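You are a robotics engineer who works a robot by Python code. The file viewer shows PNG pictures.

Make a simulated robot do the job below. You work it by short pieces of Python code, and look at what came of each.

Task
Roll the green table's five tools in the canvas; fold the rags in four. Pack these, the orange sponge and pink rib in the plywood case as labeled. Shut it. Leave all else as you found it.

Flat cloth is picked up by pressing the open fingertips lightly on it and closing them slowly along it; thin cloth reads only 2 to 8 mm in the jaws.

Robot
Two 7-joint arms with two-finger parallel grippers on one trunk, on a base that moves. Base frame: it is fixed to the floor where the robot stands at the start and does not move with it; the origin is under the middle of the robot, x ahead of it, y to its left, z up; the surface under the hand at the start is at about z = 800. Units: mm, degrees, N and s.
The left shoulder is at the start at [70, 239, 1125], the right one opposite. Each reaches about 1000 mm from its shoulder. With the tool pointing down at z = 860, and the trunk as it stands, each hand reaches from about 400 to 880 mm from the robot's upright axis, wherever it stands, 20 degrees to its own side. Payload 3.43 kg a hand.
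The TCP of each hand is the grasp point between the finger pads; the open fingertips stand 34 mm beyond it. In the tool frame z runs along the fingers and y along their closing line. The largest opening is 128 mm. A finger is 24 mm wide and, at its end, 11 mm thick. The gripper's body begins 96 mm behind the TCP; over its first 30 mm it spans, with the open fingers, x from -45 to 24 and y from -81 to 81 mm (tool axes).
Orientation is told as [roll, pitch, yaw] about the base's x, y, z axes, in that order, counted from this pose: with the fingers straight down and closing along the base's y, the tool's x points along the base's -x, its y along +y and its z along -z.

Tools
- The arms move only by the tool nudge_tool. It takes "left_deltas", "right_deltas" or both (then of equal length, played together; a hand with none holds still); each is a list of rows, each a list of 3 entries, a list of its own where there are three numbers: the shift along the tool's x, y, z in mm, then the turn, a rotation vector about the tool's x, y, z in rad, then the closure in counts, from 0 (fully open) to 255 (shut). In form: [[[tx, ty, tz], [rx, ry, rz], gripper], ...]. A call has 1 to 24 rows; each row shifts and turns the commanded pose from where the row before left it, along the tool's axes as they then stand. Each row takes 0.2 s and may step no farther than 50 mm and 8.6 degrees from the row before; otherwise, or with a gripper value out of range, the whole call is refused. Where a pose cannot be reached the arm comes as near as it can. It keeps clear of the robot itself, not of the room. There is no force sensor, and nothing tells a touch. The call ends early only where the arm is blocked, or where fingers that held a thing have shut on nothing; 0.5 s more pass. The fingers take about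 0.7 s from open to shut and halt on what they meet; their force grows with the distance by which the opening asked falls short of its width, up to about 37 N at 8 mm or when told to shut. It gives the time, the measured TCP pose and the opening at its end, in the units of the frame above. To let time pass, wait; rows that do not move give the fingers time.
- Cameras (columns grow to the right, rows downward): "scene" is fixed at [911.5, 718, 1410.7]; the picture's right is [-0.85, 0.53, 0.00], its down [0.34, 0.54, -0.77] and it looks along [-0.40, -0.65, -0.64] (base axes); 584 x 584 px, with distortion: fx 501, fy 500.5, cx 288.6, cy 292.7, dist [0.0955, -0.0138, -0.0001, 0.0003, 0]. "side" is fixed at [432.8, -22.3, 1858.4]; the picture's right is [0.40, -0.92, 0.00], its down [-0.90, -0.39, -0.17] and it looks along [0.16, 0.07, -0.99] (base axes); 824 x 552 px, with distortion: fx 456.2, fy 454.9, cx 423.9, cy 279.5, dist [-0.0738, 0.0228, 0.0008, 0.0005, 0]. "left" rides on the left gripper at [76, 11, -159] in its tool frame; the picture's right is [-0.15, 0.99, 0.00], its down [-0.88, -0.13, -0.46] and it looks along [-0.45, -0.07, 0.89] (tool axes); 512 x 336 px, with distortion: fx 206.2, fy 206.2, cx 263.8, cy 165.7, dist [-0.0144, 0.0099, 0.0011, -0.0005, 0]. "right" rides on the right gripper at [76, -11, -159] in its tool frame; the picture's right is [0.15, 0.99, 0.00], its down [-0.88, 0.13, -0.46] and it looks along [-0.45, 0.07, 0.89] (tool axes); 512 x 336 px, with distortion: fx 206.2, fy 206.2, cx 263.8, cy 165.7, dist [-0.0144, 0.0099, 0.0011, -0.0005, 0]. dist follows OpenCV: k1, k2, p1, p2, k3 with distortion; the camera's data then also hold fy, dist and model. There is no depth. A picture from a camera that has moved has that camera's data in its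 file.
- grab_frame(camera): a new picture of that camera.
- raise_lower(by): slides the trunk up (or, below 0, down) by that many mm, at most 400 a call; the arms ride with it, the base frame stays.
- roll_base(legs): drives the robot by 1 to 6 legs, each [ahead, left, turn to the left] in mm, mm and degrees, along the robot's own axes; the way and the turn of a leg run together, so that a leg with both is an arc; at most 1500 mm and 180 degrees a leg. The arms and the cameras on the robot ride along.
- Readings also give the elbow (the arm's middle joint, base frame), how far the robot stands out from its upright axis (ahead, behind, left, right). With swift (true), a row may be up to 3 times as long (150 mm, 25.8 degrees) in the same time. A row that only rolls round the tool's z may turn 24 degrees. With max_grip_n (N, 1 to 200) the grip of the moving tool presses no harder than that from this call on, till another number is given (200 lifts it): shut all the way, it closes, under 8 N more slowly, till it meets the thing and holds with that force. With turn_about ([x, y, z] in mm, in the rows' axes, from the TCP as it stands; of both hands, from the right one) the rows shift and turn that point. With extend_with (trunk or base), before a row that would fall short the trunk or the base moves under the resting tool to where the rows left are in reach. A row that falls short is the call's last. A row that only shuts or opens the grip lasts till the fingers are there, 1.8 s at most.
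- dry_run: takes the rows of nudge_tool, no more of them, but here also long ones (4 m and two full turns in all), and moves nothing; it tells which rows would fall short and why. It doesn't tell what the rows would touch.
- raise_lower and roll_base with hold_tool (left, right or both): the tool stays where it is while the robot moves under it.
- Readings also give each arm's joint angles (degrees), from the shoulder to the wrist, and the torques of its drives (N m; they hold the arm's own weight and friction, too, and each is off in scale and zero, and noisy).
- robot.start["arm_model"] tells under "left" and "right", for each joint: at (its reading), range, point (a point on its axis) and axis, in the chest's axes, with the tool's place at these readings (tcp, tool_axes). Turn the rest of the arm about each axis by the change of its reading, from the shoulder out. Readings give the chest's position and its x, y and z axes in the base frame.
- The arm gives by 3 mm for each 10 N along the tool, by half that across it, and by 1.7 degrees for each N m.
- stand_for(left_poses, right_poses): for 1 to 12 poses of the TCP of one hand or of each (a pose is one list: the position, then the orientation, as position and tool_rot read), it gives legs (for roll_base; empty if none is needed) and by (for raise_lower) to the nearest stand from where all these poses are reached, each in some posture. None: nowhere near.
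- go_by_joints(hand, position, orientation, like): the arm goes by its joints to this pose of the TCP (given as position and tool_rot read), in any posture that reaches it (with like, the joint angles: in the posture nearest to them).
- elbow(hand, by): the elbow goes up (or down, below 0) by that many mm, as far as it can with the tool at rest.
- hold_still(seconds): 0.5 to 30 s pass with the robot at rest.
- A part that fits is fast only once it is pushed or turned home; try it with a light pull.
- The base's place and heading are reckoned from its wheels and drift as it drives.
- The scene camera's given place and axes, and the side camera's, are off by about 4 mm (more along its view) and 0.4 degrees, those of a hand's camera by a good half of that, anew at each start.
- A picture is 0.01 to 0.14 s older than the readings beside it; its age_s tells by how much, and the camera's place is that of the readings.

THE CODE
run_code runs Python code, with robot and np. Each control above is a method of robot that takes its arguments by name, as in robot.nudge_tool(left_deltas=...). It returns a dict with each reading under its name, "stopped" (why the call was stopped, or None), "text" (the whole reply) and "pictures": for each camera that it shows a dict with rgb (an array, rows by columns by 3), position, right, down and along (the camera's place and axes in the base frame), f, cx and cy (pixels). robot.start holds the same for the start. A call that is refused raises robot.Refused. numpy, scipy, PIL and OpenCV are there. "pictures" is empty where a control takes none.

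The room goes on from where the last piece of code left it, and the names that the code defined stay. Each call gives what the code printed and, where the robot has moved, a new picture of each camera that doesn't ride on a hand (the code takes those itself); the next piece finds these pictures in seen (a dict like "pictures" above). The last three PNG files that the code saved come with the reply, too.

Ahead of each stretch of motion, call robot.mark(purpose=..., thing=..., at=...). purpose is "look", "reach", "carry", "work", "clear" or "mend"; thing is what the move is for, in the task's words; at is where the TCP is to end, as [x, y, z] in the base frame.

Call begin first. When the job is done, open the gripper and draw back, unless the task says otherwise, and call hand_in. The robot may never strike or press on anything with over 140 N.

Request:
begin()

```text
The code runs in /workdir/runs/start0.
clock: 0.0
left_position: [588.8, 354.7, 1040.7]
left_tool_rot: [0.0, 0.0, 0.0]
left_opening: 128.0
left_joint angles: [112.1, 54.3, -97.8, 99.6, 104.3, -97.8, 45.4]
left_joint torques: [18.58, -8.02, 12.31, -1.12, -0.03, 0.0, 0.05]
left_elbow: [328.0, 568.0, 1225.0]
right_position: [692.6, -205.3, 1029.3]
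right_tool_rot: [0.0, 0.1, 0.0]
right_opening: 128.0
right_joint angles: [103.7, 31.2, -91.1, 79.0, -79.7, 98.0, -131.6]
right_joint torques: [40.13, -3.39, 8.78, -2.36, 0.4, -0.15, 0.09]
right_elbow: [443.0, -433.0, 1215.0]
trunk travel left (down, up): [-605.0, 335.0]
robot x, y, heading: [-3.1, 0.7, 0.3]
stands out: [750.0, 300.0, 650.0, 510.0]
chest position: [5.0, 0.7, 1124.9]
chest axes: [[1.0, 0.0, -0.0045], [0.0, 1.0, -0.0006], [0.0045, 0.0006, 1.0]]
at 0 s; pictures: scene, side
```

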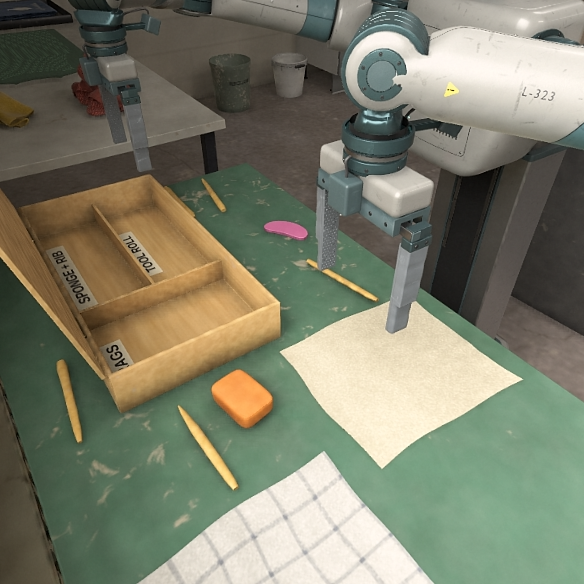

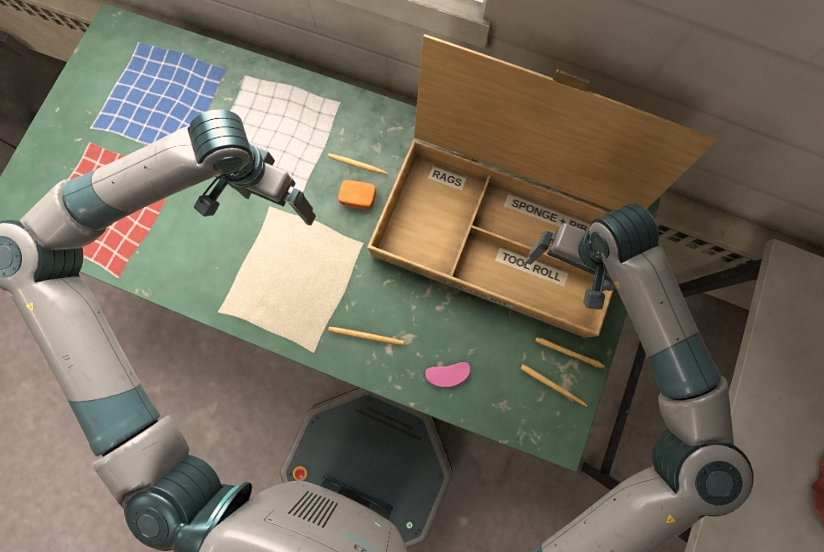

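```python
import numpy as np, cv2, json
from PIL import Image
print(robot.start.keys())
for k,v in robot.start.items():
    if k not in ('pictures','text'): print(k, v)
print(robot.start['text'])
for c,p in robot.start['pictures'].items():
    print(c, {k:(v if k!='rgb' else v.shape) for k,v in p.items()})
L=robot.grab_frame(camera='left'); R=robot.grab_frame(camera='right')
print(L.keys())
for d,n in ((L,'left'),(R,'right')):
    p=d['pictures'][n]
    print({k:(v if k!='rgb' else v.shape) for k,v in p.items()})
    Image.fromarray(p['rgb']).resize((1024,672),Image.LANCZOS).save(n+'0.png')
Image.fromarray(robot.start['pictures']['side']['rgb']).resize((1648,1104),Image.LANCZOS).save('side0.png')
```

```text
dict_keys(['stopped', 'text', 'clock', 'left_position', 'left_tool_rot', 'left_opening', 'left_joint angles', 'left_joint torques', 'left_elbow', 'right_position', 'right_tool_rot', 'right_opening', 'right_joint angles', 'right_joint torques', 'right_elbow', 'trunk travel left (down, up)', 'robot x, y, heading', 'stands out', 'chest position', 'chest axes', 'pictures', 'arm_model'])
stopped None
clock 0.0
left_position [588.8, 354.7, 1040.7]
left_tool_rot [0.0, 0.0, 0.0]
left_opening 128.0
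left_joint angles [112.1, 54.3, -97.8, 99.6, 104.3, -97.8, 45.4]
left_joint torques [18.58, -8.02, 12.31, -1.12, -0.03, 0.0, 0.05]
left_elbow [328.0, 568.0, 1225.0]
right_position [692.6, -205.3, 1029.3]
right_tool_rot [0.0, 0.1, 0.0]
right_opening 128.0
right_joint angles [103.7, 31.2, -91.1, 79.0, -79.7, 98.0, -131.6]
right_joint torques [40.13, -3.39, 8.78, -2.36, 0.4, -0.15, 0.09]
right_elbow [443.0, -433.0, 1215.0]
trunk travel left (down, up) [-605.0, 335.0]
robot x, y, heading [-3.1, 0.7, 0.3]
stands out [750.0, 300.0, 650.0, 510.0]
chest position [5.0, 0.7, 1124.9]
chest axes [[1.0, 0.0, -0.0045], [0.0, 1.0, -0.0006], [0.0045, 0.0006, 1.0]]
arm_model {'left': {'at': [112.14, 54.29, -97.8, 99.59, 104.25, -97.81, 45.43], 'range': [[-66.0, 170.0], [-23.0, 147.0], [-147.0, 147.0], [2.0, 144.0], [-164.0, 164.0], [-115.0, 115.0], [-172.0, 172.0]], 'point': [[65.0, 162.6, 0.8], [65.0, 238.7, 0.8], [134.3, 343.1, 29.4], [322.1, 567.6, 102.2], [418.6, 514.6, 125.5], [577.6, 353.2, 157.8], [578.0, 353.2, 102.8]], 'axis': [[0.0, -1.0, -0.0006], [-0.3809, -0.0006, 0.9246], [-0.5396, -0.8119, -0.2229], [0.2756, 0.0798, -0.958], [-0.6945, 0.7055, -0.141], [-0.712, -0.7022, -0.0063], [-0.0081, -0.0007, 1.0]], 'slides': [False, False, False, False, False, False, False], 'tcp': [579.5, 353.3, -78.2], 'tool_axes': [[-1.0, -0.0006, -0.0081], [-0.0006, 1.0, 0.0007], [0.0081, 0.0007, -1.0]]}, 'right': {'at': [103.7, 31.18, -91.1, 78.97, -79.72, 97.98, -131.61], 'range': [[-66.0, 170.0], [-23.0, 147.0], [-147.0, 147.0], [2.0, 144.0], [-164.0, 164.0], [-115.0, 115.0], [-172.0, 172.0]], 'point': [[65.0, -164.0, 0.5], [65.0, -240.2, 0.5], [171.7, -306.7, 27.0], [437.2, -434.1, 92.2], [531.4, -376.2, 113.7], [681.6, -206.7, 146.7], [682.1, -206.7, 91.7]], 'axis': [[0.0, -1.0, -0.0006], [0.2412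, 0.0006, -0.9705], [0.8303, -0.5178, 0.206], [-0.2314, 0.0159, 0.9727], [0.6564, 0.7405, 0.1441], [-0.7478, 0.6639, -0.0053], [0.0076, 0.0005, -1.0]], 'slides': [False, False, False, False, False, False, False], 'tcp': [683.4, -206.6, -89.3], 'tool_axes': [[-1.0, -0.0001, -0.0076], [-0.0001, 1.0, 0.0005], [0.0076, 0.0005, -1.0]]}}
clock: 0.0
left_position: [588.8, 354.7, 1040.7]
left_tool_rot: [0.0, 0.0, 0.0]
left_opening: 128.0
left_joint angles: [112.1, 54.3, -97.8, 99.6, 104.3, -97.8, 45.4]
left_joint torques: [18.58, -8.02, 12.31, -1.12, -0.03, 0.0, 0.05]
left_elbow: [328.0, 568.0, 1225.0]
right_position: [692.6, -205.3, 1029.3]
right_tool_rot: [0.0, 0.1, 0.0]
right_opening: 128.0
right_joint angles: [103.7, 31.2, -91.1, 79.0, -79.7, 98.0, -131.6]
right_joint torques: [40.13, -3.39, 8.78, -2.36, 0.4, -0.15, 0.09]
right_elbow: [443.0, -433.0, 1215.0]
trunk travel left (down, up): [-605.0, 335.0]
robot x, y, heading: [-3.1, 0.7, 0.3]
stands out: [750.0, 300.0, 650.0, 510.0]
chest position: [5.0, 0.7, 1124.9]
chest axes: [[1.0, 0.0, -0.0045], [0.0, 1.0, -0.0006], [0.0045, 0.0006, 1.0]]
scene {'position': array([ 911.5,  718. , 1410.7]), 'right': array([-0.8499,  0.527 ,  0.    ]), 'down': array([ 0.3379,  0.5449, -0.7675]), 'along': array([-0.4044, -0.6522, -0.6411]), 'f': 501.0, 'cx': 288.6, 'cy': 292.7, 'fy': 500.5, 'dist': array([ 0.0955, -0.0138, -0.0001,  0.0003,  0.    ]), 'model': 'radial', 'age_s': 0.032, 'rgb': (584, 584, 3)}
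right {'position': array([ 617.1, -216.7, 1188.4]), 'right': array([-1.460e-01,  9.893e-01, -7.000e-04]), 'down': array([0.8811, 0.1304, 0.4546]), 'along': array([ 0.4499,  0.0658, -0.8907]), 'f': 206.2, 'cx': 263.8, 'cy': 165.7, 'fy': 206.2, 'dist': array([-0.0144,  0.0099,  0.0011, -0.0005,  0.    ]), 'model': 'radial', 'age_s': 0.046, 'rgb': (336, 512, 3)}
left {'position': array([ 513.3,  366.6, 1200.2]), 'right': array([ 1.463e-01,  9.892e-01, -6.000e-04]), 'down': array([ 0.8808, -0.13  ,  0.4553]), 'along': array([ 0.4504, -0.0672, -0.8903]), 'f': 206.2, 'cx': 263.8, 'cy': 165.7, 'fy': 206.2, 'dist': array([-0.0144,  0.0099,  0.0011, -0.0005,  0.    ]), 'model': 'radial', 'age_s': 0.027, 'rgb': (336, 512, 3)}
side {'position': array([ 432.8,  -22.3, 1858.4]), 'right': array([ 0.3991, -0.9169,  0.    ]), 'down': array([-0.9033, -0.3932, -0.1718]), 'along': array([ 0.1575,  0.0686, -0.9851]), 'f': 456.2, 'cx': 423.9, 'cy': 279.5, 'fy': 454.9, 'dist': array([-0.0738,  0.0228,  0.0008,  0.0005,  0.    ]), 'model': 'radial', 'age_s': 0.046, 'rgb': (552, 824, 3)}
dict_keys(['stopped', 'text', 'taken', 'pictures'])
{'position': array([ 513.3,  366.6, 1200.2]), 'right': array([ 1.463e-01,  9.892e-01, -6.000e-04]), 'down': array([ 0.8808, -0.13  ,  0.4553]), 'along': array([ 0.4504, -0.0672, -0.8903]), 'f': 206.2, 'cx': 263.8, 'cy': 165.7, 'fy': 206.2, 'dist': array([-0.0144,  0.0099,  0.0011, -0.0005,  0.    ]), 'model': 'radial', 'age_s': 0.027, 'rgb': (336, 512, 3)}
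{'position': array([ 617.1, -216.7, 1188.4]), 'right': array([-1.460e-01,  9.893e-01, -7.000e-04]), 'down': array([0.8811, 0.1304, 0.4546]), 'along': array([ 0.4499,  0.0658, -0.8907]), 'f': 206.2, 'cx': 263.8, 'cy': 165.7, 'fy': 206.2, 'dist': array([-0.0144,  0.0099,  0.0011, -0.0005,  0.    ]), 'model': 'radial', 'age_s': 0.046, 'rgb': (336, 512, 3)}
at 0 s; pictures: left0.png, right0.png, side0.png
```

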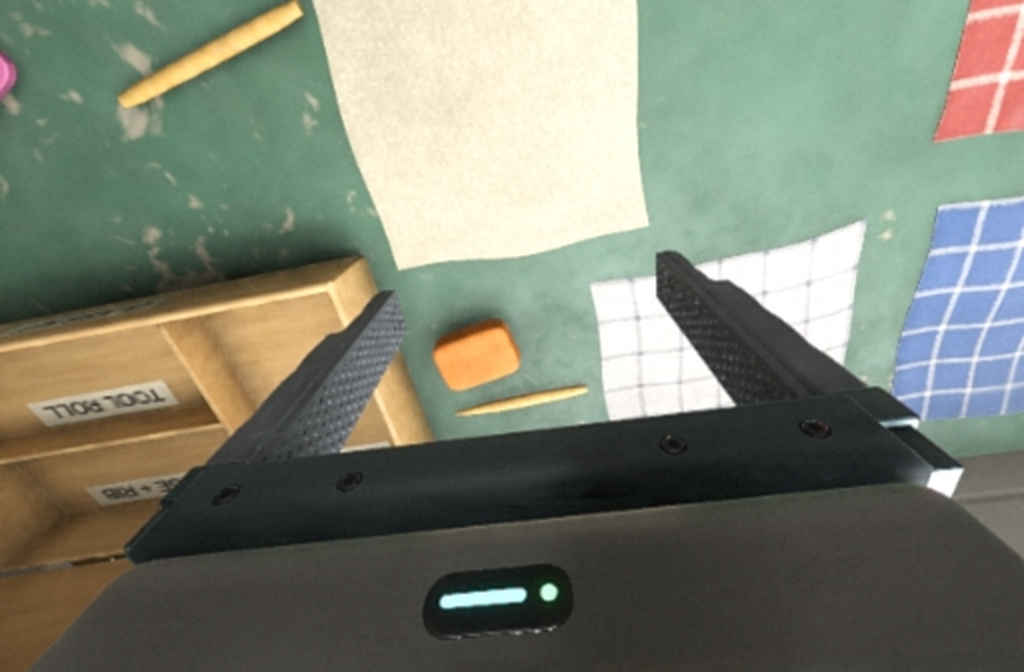

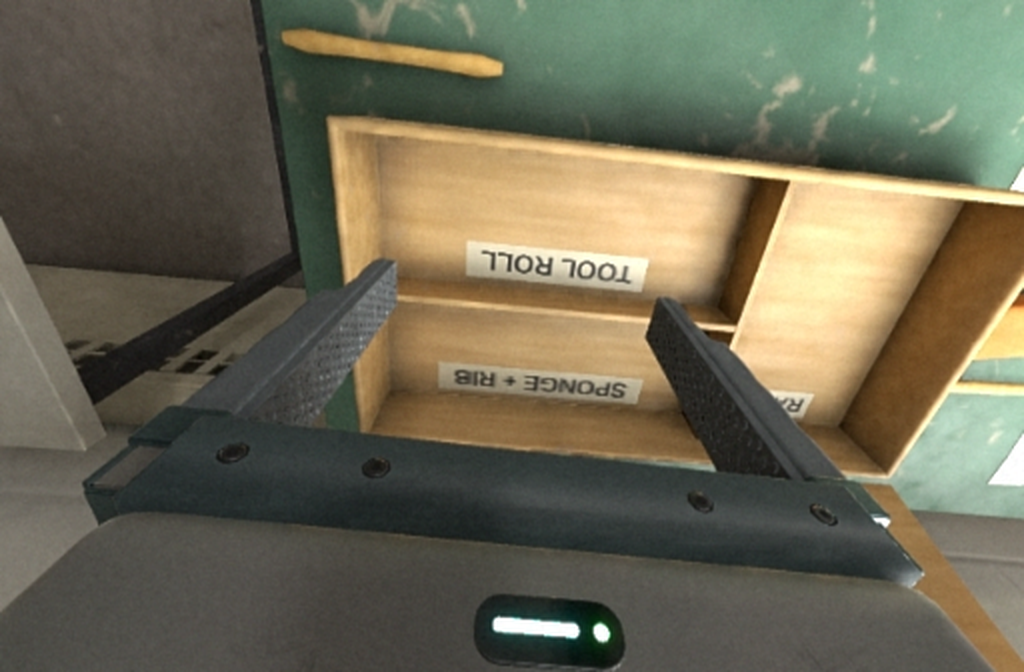

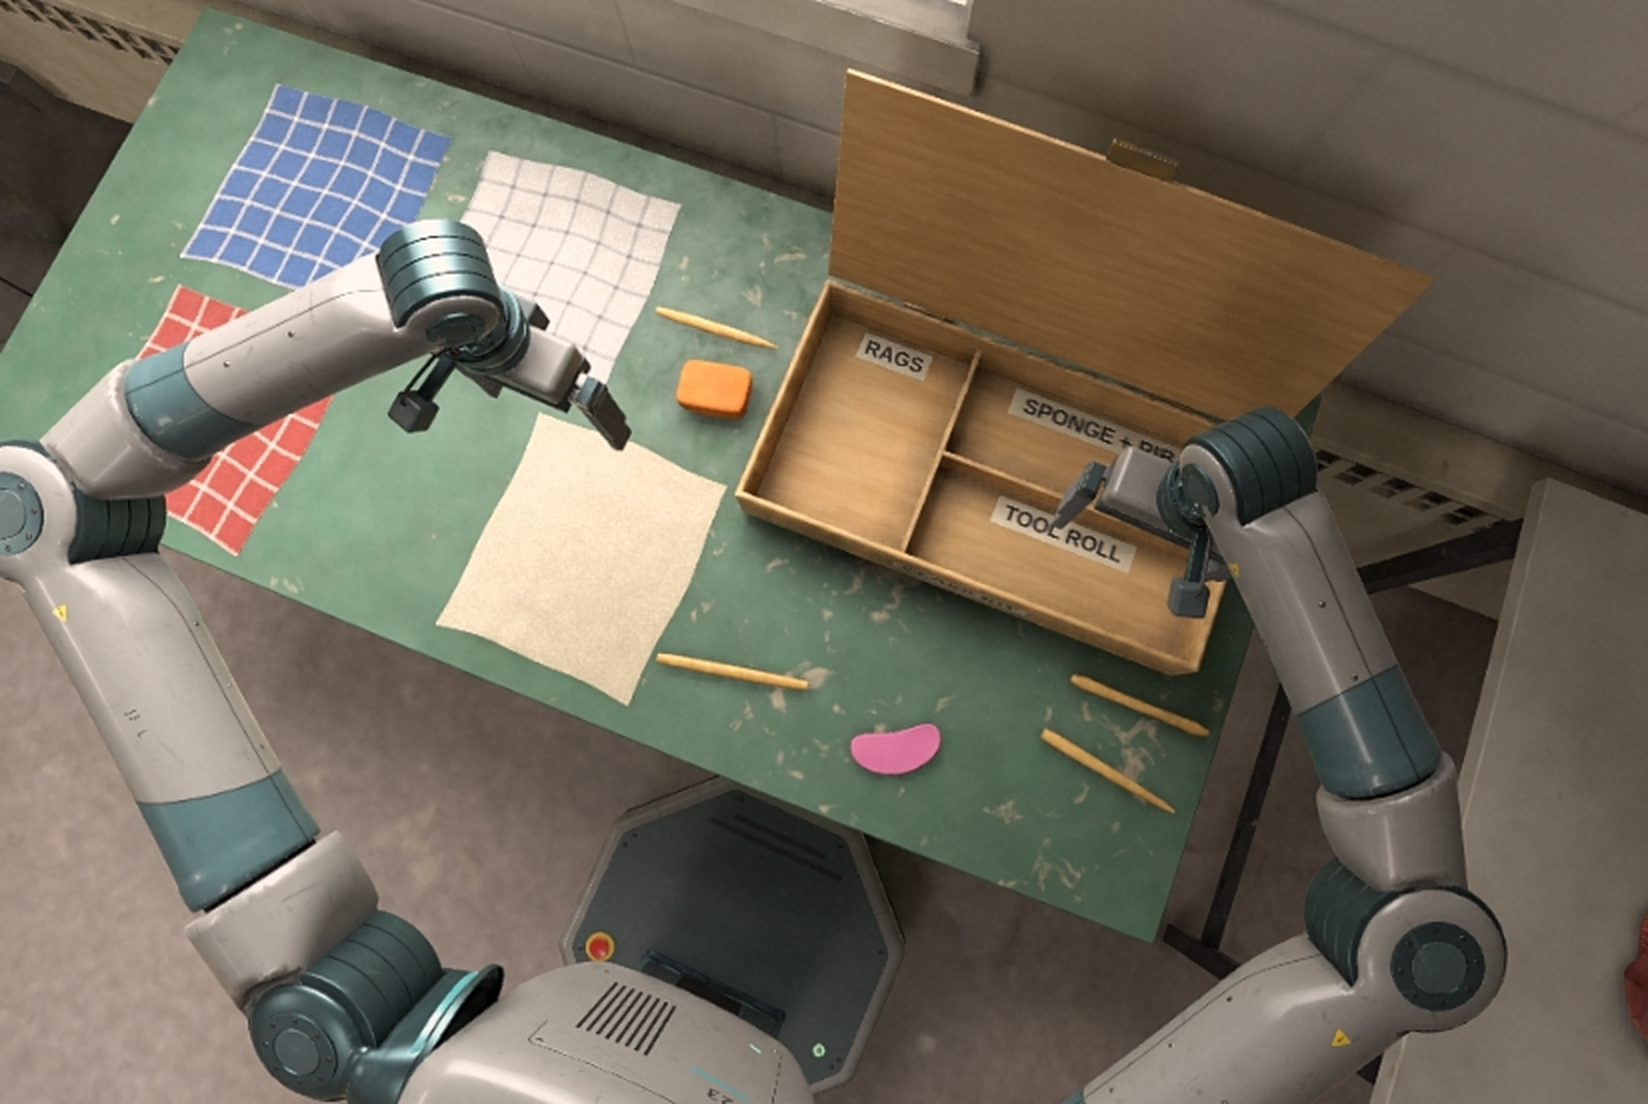

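```python
import numpy as np, cv2
from PIL import Image, ImageDraw
from scipy.spatial.transform import Rotation as Rot, Slerp
def Kd(p):
    return np.array([[p['f'],0,p['cx']],[0,p.get('fy',p['f']),p['cy']],[0,0,1.]]), np.array(p.get('dist',np.zeros(5)),float)
def Rc(p): return np.array([p['right'],p['down'],p['along']],float)
def ray(p,u,v):
    K,d=Kd(p)
    x=cv2.undistortPointsIter(np.array([[[u,v]]],float),K,d,None,None,(3,50,1e-9))[0,0]
    r=Rc(p).T@np.array([x[0],x[1],1.]); return r/np.linalg.norm(r)
def onz(p,u,v,z=800.):
    r=ray(p,u,v); o=np.array(p['position'],float); return o+r*(z-o[2])/r[2]
def proj(p,P):
    P=np.atleast_2d(np.array(P,float)); K,d=Kd(p)
    c=(P-np.array(p['position']))@Rc(p).T
    x=c[:,0]/c[:,2]; y=c[:,1]/c[:,2]; r2=x*x+y*y
    k=1+d[0]*r2+d[1]*r2**2+d[4]*r2**3
    xd=x*k+2*d[2]*x*y+d[3]*(r2+2*x*x); yd=y*k+d[2]*(r2+2*y*y)+2*d[3]*x*y
    out=np.stack([K[0,0]*xd+K[0,2],K[1,1]*yd+K[1,2]],1)
    out[(c[:,2]<=0)|(r2>3.0)]=-1e4
    return out
def tri(obs):
    A=np.zeros((3,3)); b=np.zeros(3); L=[]
    for p,u,v in obs:
        r=ray(p,u,v); o=np.array(p['position'],float); M=np.eye(3)-np.outer(r,r); A+=M; b+=M@o; L.append((M,o))
    X=np.linalg.solve(A,b)
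    return X.round(1),[round(float(np.linalg.norm(M@(X-o))),1) for M,o in L]
def ortho(p,x0,x1,y0,y1,z=800.,s=1.0,grid=50,name=None):
    # picture: up = +x, left = +y
    H=int((x1-x0)*s); W=int((y1-y0)*s)
    yy,xx=np.meshgrid(y1-(np.arange(W)+.5)/s, x1-(np.arange(H)+.5)/s)
    uv=proj(p,np.stack([xx.ravel(),yy.ravel(),np.full(xx.size,z)],1)).astype(np.float32)
    im=cv2.remap(p['rgb'],uv[:,0].reshape(H,W),uv[:,1].reshape(H,W),cv2.INTER_CUBIC)
    im=Image.fromarray(im)
    if grid:
        d=ImageDraw.Draw(im,'RGBA')
        for x in range(int(np.ceil(x0/grid)*grid),int(x1),grid):
            d.line([(0,(x1-x)*s),(W,(x1-x)*s)],fill=(255,255,0,60)); d.text((2,(x1-x)*s),str(x),fill=(255,255,0,255))
        for y in range(int(np.ceil(y0/grid)*grid),int(y1),grid):
            d.line([((y1-y)*s,0),((y1-y)*s,H)],fill=(255,255,0,60)); d.text(((y1-y)*s+2,2),str(y),fill=(255,255,0,255))
    if name: im.save(name)
    return im
def crop(p,u0,v0,u1,v1,k=4,name=None):
    im=Image.fromarray(p['rgb'][v0:v1,u0:u1]).resize(((u1-u0)*k,(v1-v0)*k),Image.LANCZOS)
    if name: im.save(name)
    return im
S0=robot.start['pictures']
ortho(S0['side'],200,1150,-500,1150,s=1.0,name='o_side.png')
ortho(S0['scene'],200,1150,-500,900,s=1.0,name='o_scene.png')
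crop(S0['scene'],0,0,584,584,2,'scene0.png')
```

```text
at 0 s; pictures: o_side.png, o_scene.png, scene0.png
```

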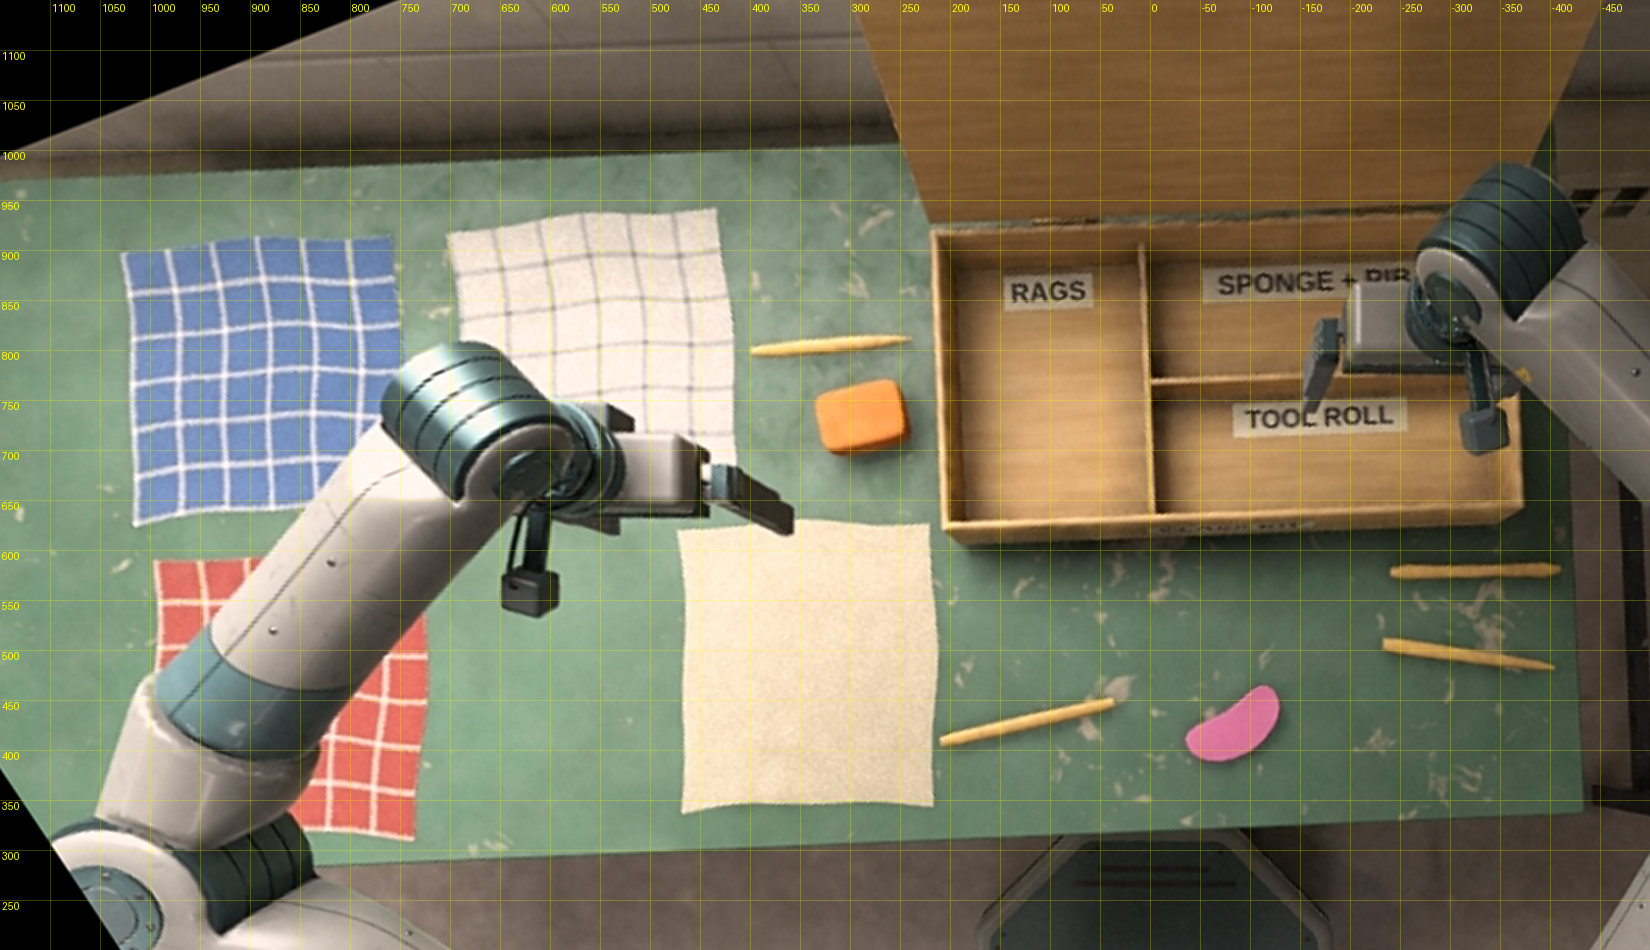

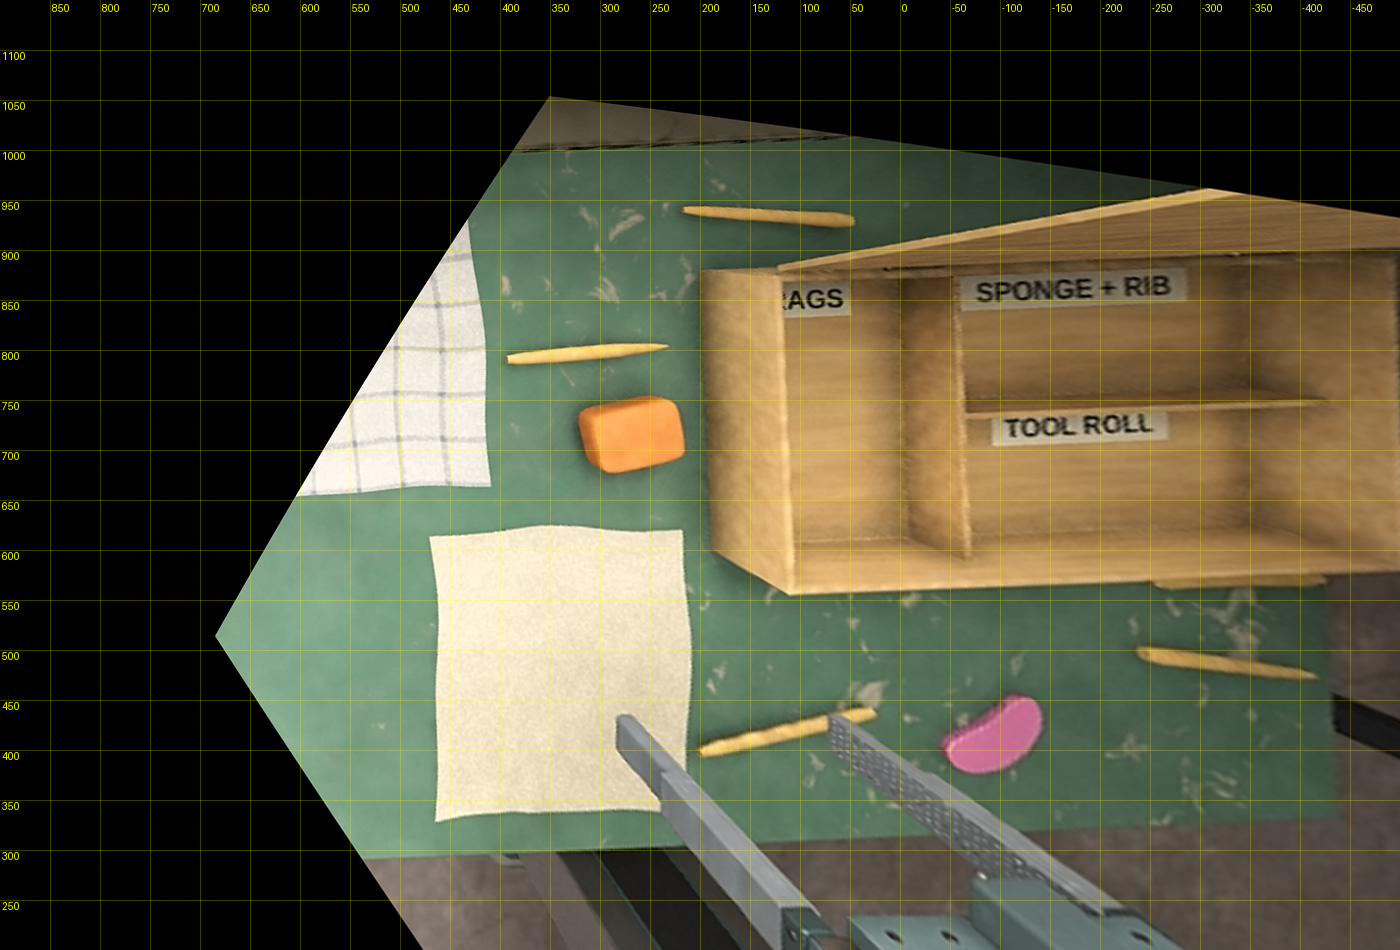

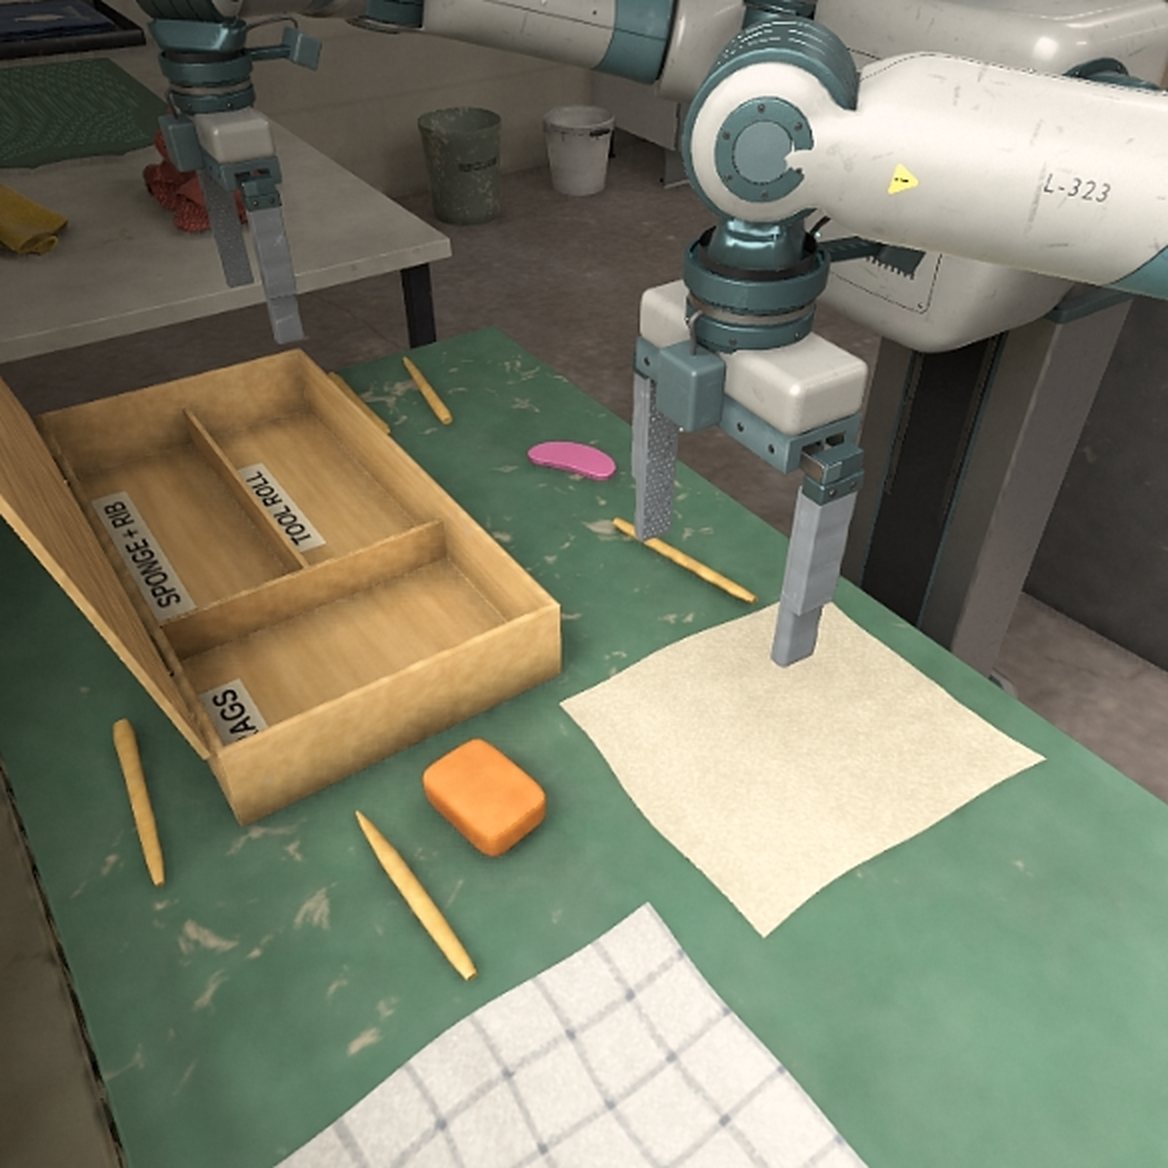

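```python
sd=S0['side']; sc=S0['scene']; lf=S0['left']; rt=S0['right']
def h(u,v,k=2): return ((u+.5)/k-.5,(v+.5)/k-.5)
print('FL top',tri([(sd,*h(737,494)),(sc,*h(559,603)),(lf,*h(329,289))]))
print('FL top',tri([(sd,*h(737,494)),(sc,*h(559,603))]))
print('BL top',tri([(sd,*h(829,281)),(sc,*h(213,757))]))
print('FR top',tri([(sd,*h(1199,671)),(sc,*h(302,349)),(rt,*h(328,117))]))
print('FL bot',tri([(sc,*h(561,674)),(lf,*h(361,256))]))
print('canvas FR',tri([(sd,*h(726,487)),(sc,*h(559,704)),(lf,*h(398,270))]))
print('canvas FL',tri([(sd,*h(540,413)),(sc,*h(765,937)),(lf,*h(649,225))]))
print('canvas NL',tri([(sd,*h(436,625)),(sc,*h(1046,759))]))
print('white NR',tri([(sc,*h(648,902)),(lf,*h(590,283))]))
print('divider T',tri([(sd,*h(945,454)),(sc,*h(305,567)),(rt,*h(735,328))]))
print('divider front',tri([(sd,*h(905,549)),(sc,*h(439,522)),(rt,*h(790,182))]))
for nm,uv in (('lid TL',h(848,69)),('lid TR',h(1432,276)),('lid BL',h(830,276))):
    print(nm,[onz(sd,*uv,z).round(0) for z in (880,1100,1130,1160)])
crop(sd,520,40,640,120,8,'latch.png')
crop(sc,0,150,200,450,4,'hinge.png')
crop(sd,400,240,560,340,8,'front.png')
```

```text
FL top (array([606.6, 189.2, 884.7]), [2.2, 4.7, 3.5])
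FL top (array([604.8, 189. , 882.2]), [3.0, 3.0])
BL top (array([882.5, 198.4, 877. ]), [0.5, 0.5])
FR top (array([ 627.3, -347.7,  880.2]), [1.6, 7.0, 6.0])
FL bot (array([604. , 189.6, 804.9]), [3.6, 3.6])
canvas FR (array([623.7, 220.1, 804.8]), [0.4, 2.6, 2.4])
canvas FL (array([616.6, 469.9, 803.2]), [1.9, 3.6, 2.1])
canvas NL (array([334.7, 466.1, 804.3]), [1.9, 1.9])
white NR (array([666.2, 409.1, 803.4]), [2.4, 2.4])
divider T (array([752.1,  -4.1, 850.1]), [1.0, 3.0, 3.7])
divider front (array([625.8,  -5.1, 848.8]), [4.9, 7.4, 3.2])
lid TL [array([1153.,  292.,  880.]), array([ 991.,  221., 1100.]), array([ 969.,  211., 1130.]), array([ 947.,  202., 1160.])]
lid TR [array([1183., -455.,  880.]), array([1014., -358., 1100.]), array([ 991., -344., 1130.]), array([ 968., -331., 1160.])]
lid BL [array([888., 199., 880.]), array([ 786.,  149., 1100.]), array([ 772.,  143., 1130.]), array([ 758.,  136., 1160.])]
at 0 s; pictures: latch.png, hinge.png, front.png
```

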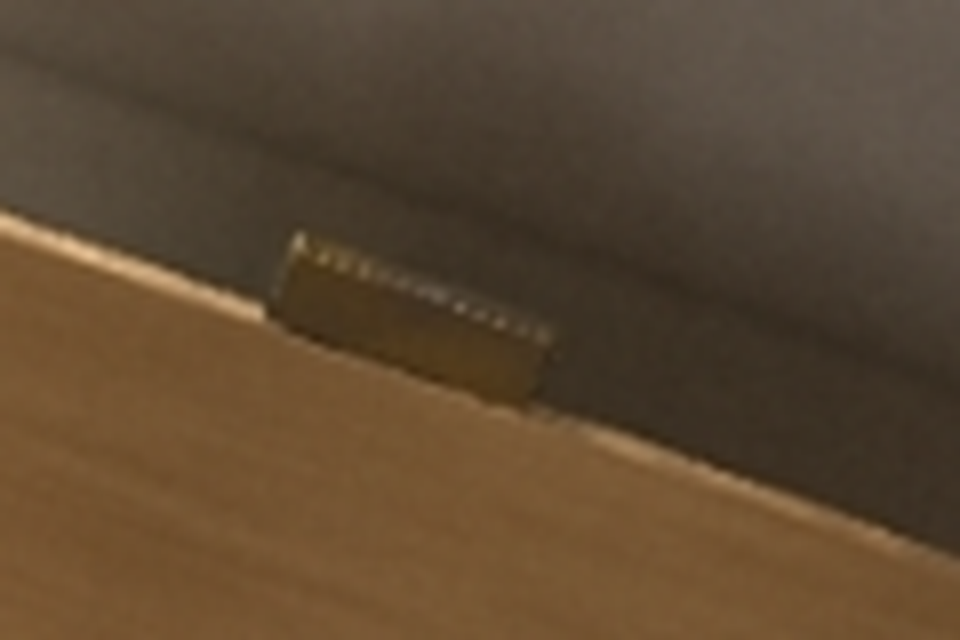

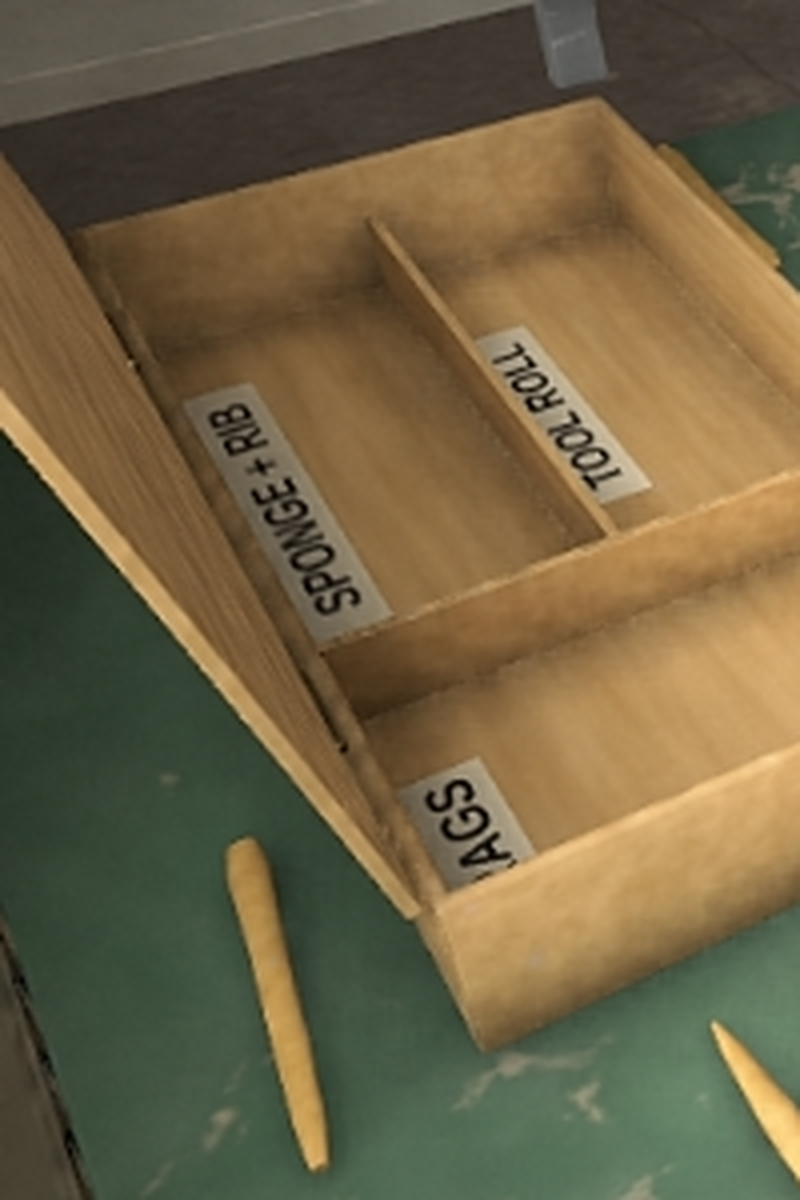

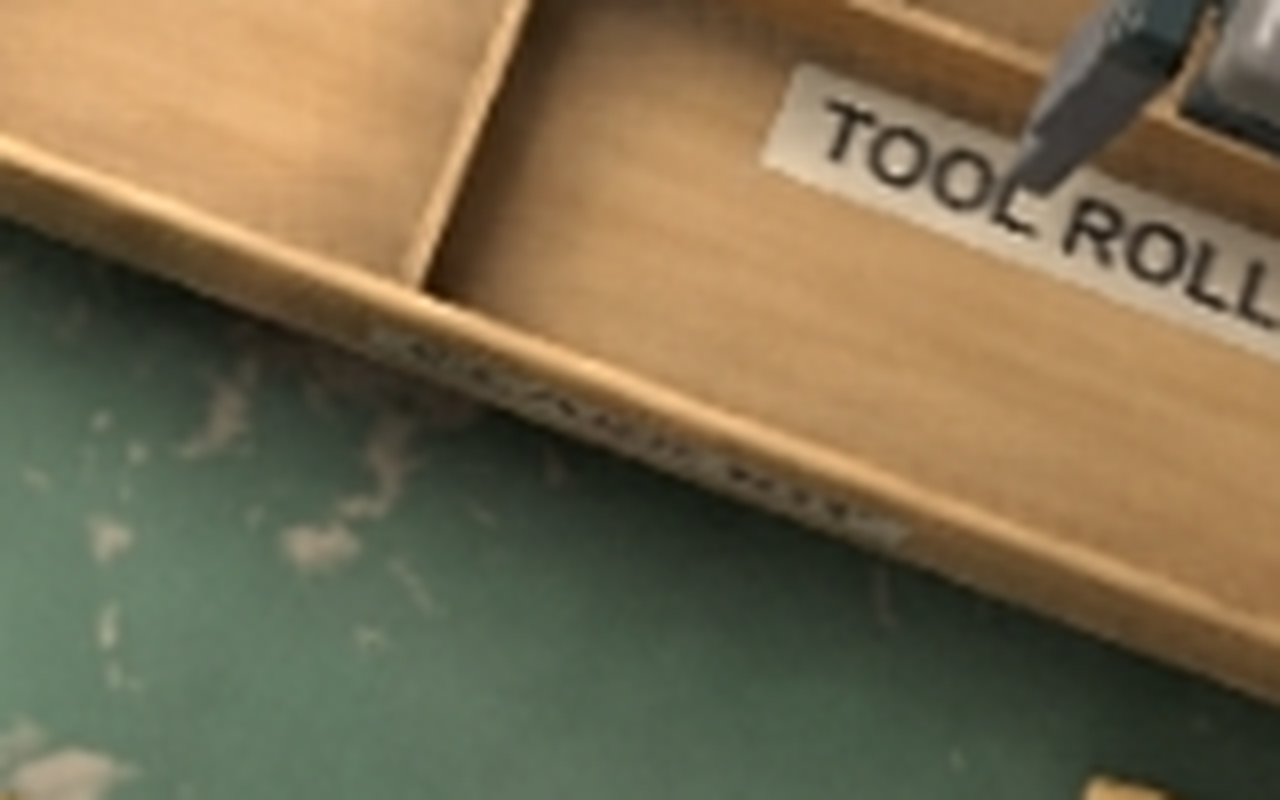

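```python
R0=np.diag([-1.,1,-1])
def RPY(r,p,y): return Rot.from_euler('xyz',[r,p,y],degrees=True).as_matrix()@R0
def toRPY(R): return Rot.from_matrix(R@R0.T).as_euler('xyz',degrees=True)
def rx(a): return Rot.from_euler('x',a,degrees=True).as_matrix()
def ry(a): return Rot.from_euler('y',a,degrees=True).as_matrix()
def rz(a): return Rot.from_euler('z',a,degrees=True).as_matrix()
def V(*a): return np.array(a,float)
def cnt(w): return int(round(np.clip(255*(1-w/128.),0,255)))
TIP=34.
ST=dict(robot.start)           # last readings
CMD={}                         # commanded pose per hand: [p,R,width]
def sync(hand=None):
    for hd in ([hand] if hand else ['left','right']):
        w=CMD[hd][2] if hd in CMD else 128.
        CMD[hd]=[V(*ST[hd+'_position']),RPY(*ST[hd+'_tool_rot']),w]
sync()
def tipof(p,R): return p+R[:,2]*TIP
def tcp(tip,R): return np.array(tip,float)-R[:,2]*TIP
def upd(r):
    for k,v in r.items():
        if k not in('pictures',): ST[k]=v
def show(hs=('left','right')):
    print('t',ST['clock'],'stopped',ST['stopped'],'base',ST['robot x, y, heading'],'chest z',ST['chest position'][2])
    for hd in hs:
        p=V(*ST[hd+'_position']);R=RPY(*ST[hd+'_tool_rot'])
        print(' ',hd,'tcp',p,'rot',ST[hd+'_tool_rot'],'tip',tipof(p,R).round(1),'open',ST[hd+'_opening'],'err',(p-CMD[hd][0]).round(1),'q',ST[hd+'_joint angles'],'elb',ST[hd+'_elbow'])
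def ang(Ra,Rb): return np.degrees(np.linalg.norm(Rot.from_matrix(Ra.T@Rb).as_rotvec()))
def path(start,wps,v=42.,w=7.5,blend=35.,n=None,ease=True):
    """start/wps: (p,R,width) of the TCP; a flowing path with rounded corners -> list of row poses"""
    P=[np.array(start[0],float)]+[np.array(a[0],float) for a in wps]; Rs=[start[1]]+[a[1] for a in wps]; W=[start[2]]+[a[2] for a in wps]
    L=np.array([max(np.linalg.norm(P[i+1]-P[i]),ang(Rs[i],Rs[i+1])*v/w,1e-3) for i in range(len(wps))]); s=np.r_[0,np.cumsum(L)]
    sl=Slerp(s,Rot.from_matrix(np.array(Rs))); P=np.array(P)
    def lin(t): return np.array([np.interp(t,s,P[:,k]) for k in range(3)])
    def pos(t):
        for i in range(1,len(s)-1):
            b=min(blend,L[i-1]/2,L[i]/2)
            if abs(t-s[i])<b:
                u=(t-s[i]+b)/(2*b); return (1-u)**2*lin(s[i]-b)+2*u*(1-u)*P[i]+u*u*lin(s[i]+b)
        return lin(t)
    T=s[-1]
    if n is None: n=max(1,int(np.ceil(T/v+(1.8 if ease else 0))))
    wt=np.ones(n)
    if ease and n>=4: wt[0]=.45; wt[-1]=.3; wt[-2]=.7; wt[1]=.85
    elif ease and n>1: wt[-1]=.6
    ts=np.minimum(np.cumsum(wt)/wt.sum()*T,T)
    return [(pos(t),sl(t).as_matrix(),float(np.interp(t,s,W))) for t in ts]
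def rows_of(start,poses):
    p,R=start[0],start[1]; out=[]
    for q,Q,wd in poses:
        out.append([[round(float(a),3) for a in R.T@(q-p)],[round(float(a),6) for a in Rot.from_matrix(R.T@Q).as_rotvec()],cnt(wd)]); p,R=q,Q
    return out
def pad(a,n,hd): 
    a=list(a); return a+[a[-1] if a else tuple(CMD[hd])]*(n-len(a))
def go(left=None,right=None,quiet=False,**kw):
    D={k:list(v) for k,v in (('left',left),('right',right)) if v}
    n=max(len(v) for v in D.values()); D={k:pad(v,n,k) for k,v in D.items()}
    nch=int(np.ceil(n/24)); cuts=np.linspace(0,n,nch+1).round().astype(int)
    for a,b in zip(cuts[:-1],cuts[1:]):
        args={k+'_deltas':rows_of(CMD[k],v[a:b]) for k,v in D.items()}
        r=robot.nudge_tool(**args,**kw); upd(r)
        for k,v in D.items(): CMD[k]=list(v[b-1])
        if r['stopped']:
            print('STOPPED',r['text']); show(); 
            raise RuntimeError('stopped')
    if not quiet: show(tuple(D))
    return r
def dry(left=None,right=None,full=False):
    D={k:list(v) for k,v in (('left',left),('right',right)) if v}
    n=max(len(v) for v in D.values()); D={k:pad(v,n,k) for k,v in D.items()}
    idx=np.unique(np.linspace(0,n-1,min(n,24)).round().astype(int))
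    r=robot.dry_run(**{k+'_deltas':rows_of(CMD[k],[v[i] for i in idx]) for k,v in D.items()})
    print(r['text'][:900]); return r
def pic(c):
    return robot.grab_frame(camera=c)['pictures'][c]
# arm model
AM=robot.start['arm_model']
def fk(hd,q):
    m=AM[hd]; R=np.eye(3); t=np.zeros(3); pts=[]; axs=[]
    for i in range(7):
        a=V(*m['axis'][i]); a/=np.linalg.norm(a); p=V(*m['point'][i])
        pts.append(R@p+t); axs.append(R@a)
        Ri=Rot.from_rotvec(a*np.radians(q[i]-m['at'][i])).as_matrix()
        t=R@(p-Ri@p)+t; R=R@Ri
    return R@V(*m['tcp'])+t, R@np.array(m['tool_axes']).T, np.array(pts), np.array(axs)
print('floor behind',[onz(sc,u,v,0).round(0) for u,v in ((513,297),(583,335))])
ends={'T1':[((657,657),(756,599)),((808,686),(615,522))],'T2':[((1044,735),(447,421)),((1174,811),(405,357))],'T4':[((657,310),(471,978)),((776,347),(358,811))]}
for k,e in ends.items(): print(k,[tri([(sd,*h(*a)),(sc,*h(*b))]) for a,b in e])
print('T3',onz(sd,*h(1072,679),807).round(0),onz(sd,*h(1208,733),807).round(0),onz(rt,*h(502,69),807).round(0),onz(rt,*h(282,37),807).round(0))
print('T5',onz(sc,*h(159,884),807).round(0),onz(sc,*h(122,719),807).round(0))
# finger overlay
def overlay(p,polys,box,k,name=None):
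    im=crop(p,*box,k); d=ImageDraw.Draw(im)
    for P in polys:
        uv=(proj(p,P)-V(box[0],box[1])+.5)*k-.5
        d.line([tuple(a) for a in uv],fill=(255,0,0),width=1)
    if name: im.save(name)
    return im
def fingerpolys(p,R,wd):
    out=[]
    for s_ in(-1,1):
        for z,th in((34,11),(0,11),(-96,11)):
            out.append([p+R@V(x,s_*(wd/2+y),z) for x,y in((-12,0),(12,0),(12,th),(-12,th),(-12,0))])
    return out
overlay(sc,fingerpolys(*CMD['left']),(300,130,450,345),5,'fing.png')
Lp=path(CMD['left'],[(V(426,122,930),RPY(0,0,-78),50)]); Rp=path(CMD['right'],[(V(572,-325,950),RPY(0,0,-90),36)])
dry(left=Lp+[(V(426,122,836),RPY(0,0,-78),50)],right=Rp+[(V(578,-325,836),RPY(0,0,-90),36)]);
```

```text
floor behind [array([-778., -188.,    0.]), array([-814.,  103.,    0.])]
T1 [(array([406.1, 208.3, 810.5]), [2.5, 2.5]), (array([445.9,  35.5, 806.1]), [1.9, 1.9])]
T2 [(array([ 502.3, -233.9,  805.9]), [1.3, 1.3]), (array([ 480.4, -400.3,  808.8]), [2.3, 2.3])]
T4 [(array([793.9, 395.9, 805.5]), [2.0, 2.0]), (array([806.2, 238.4, 808.7]), [2.0, 2.0])]
T3 [ 575. -241.  807.] [ 580. -408.  807.] [ 583. -243.  807.] [ 587. -411.  807.]
T5 [940. 223. 807.] [927.  53. 807.]
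every row is in reach
at 0 s; pictures: scene, side, fing.png
```

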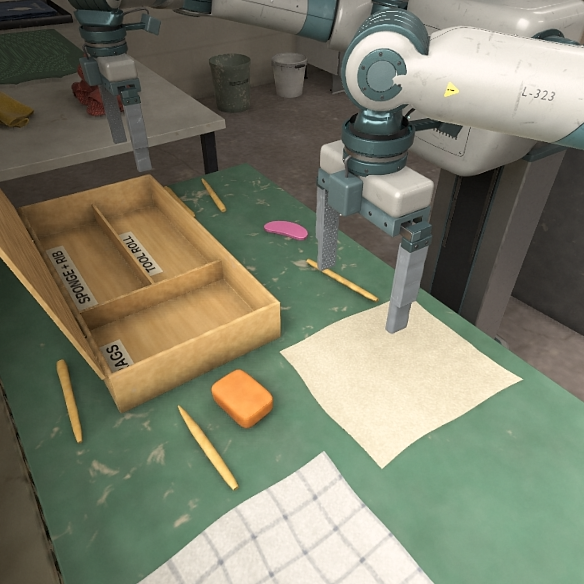

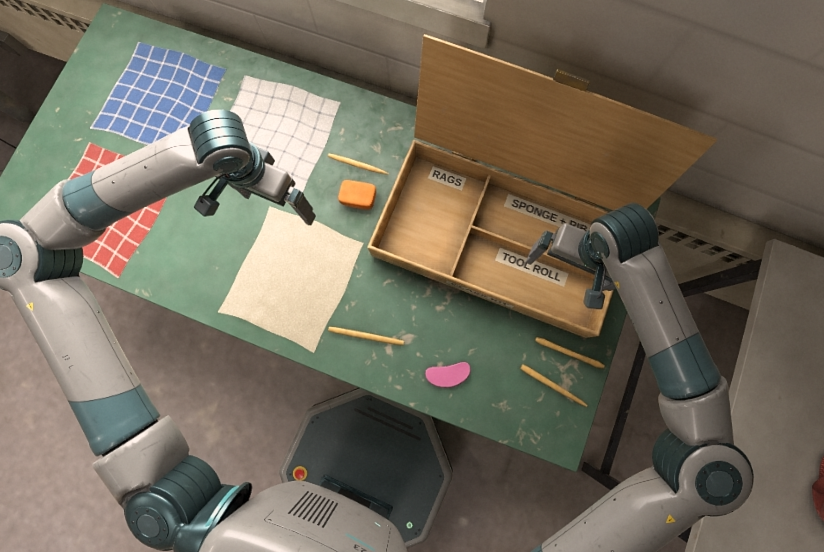

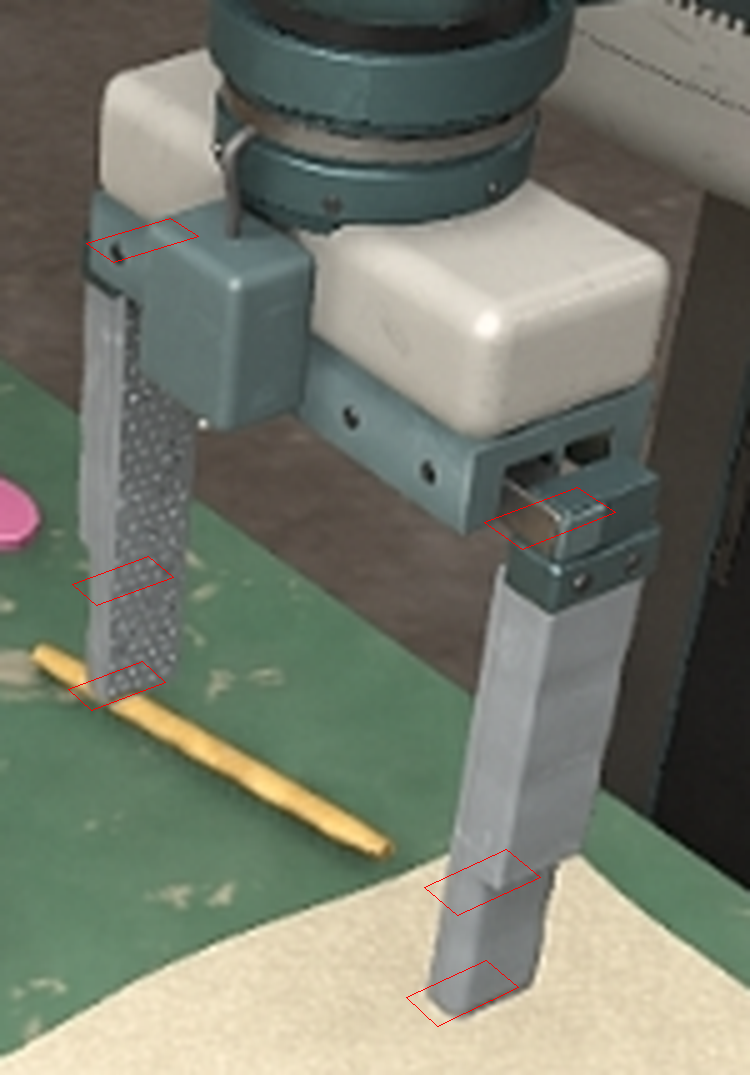

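```python
robot.mark(purpose='reach',thing='tools',at=[426,122,836])
Lp=path(CMD['left'],[(V(426,122,905),RPY(0,0,-78),44)]); 
Rp=path(CMD['right'],[(V(574,-325,935),RPY(0,0,-89),36)],n=len(Lp))
go(left=Lp,right=Rp)
P1={c:pic(c) for c in('left','right','side','scene')}
crop(P1['left'],0,0,512,336,2,'l.png');crop(P1['right'],0,0,512,336,2,'r.png')
ortho(P1['side'],250,1050,350,1250,s=1.3,name='o.png');
```

```text
t 4.2 stopped None base [-3.1, 0.7, 0.3] chest z 1125.5
  left tcp [425.3 121.5 905.9] rot [-0.2, 0.3, -77.8] tip [425.1 121.6 871.9] open 43.4 err [-0.7 -0.5  0.9] q [98.8, 34.8, -97.0, 133.5, 94.0, -83.8, 20.3] elb [436.0, 457.0, 1179.0]
  right tcp [ 572.9 -326.   935.5] rot [0.2, 0.1, -88.8] tip [ 573.  -325.9  901.5] open 36.0 err [-1.1 -1.   0.5] q [101.0, 55.2, -97.6, 108.2, -83.9, 89.2, -38.7] elb [337.0, -573.0, 1173.0]
at 4 s; pictures: scene, side, l.png, r.png, o.png
```

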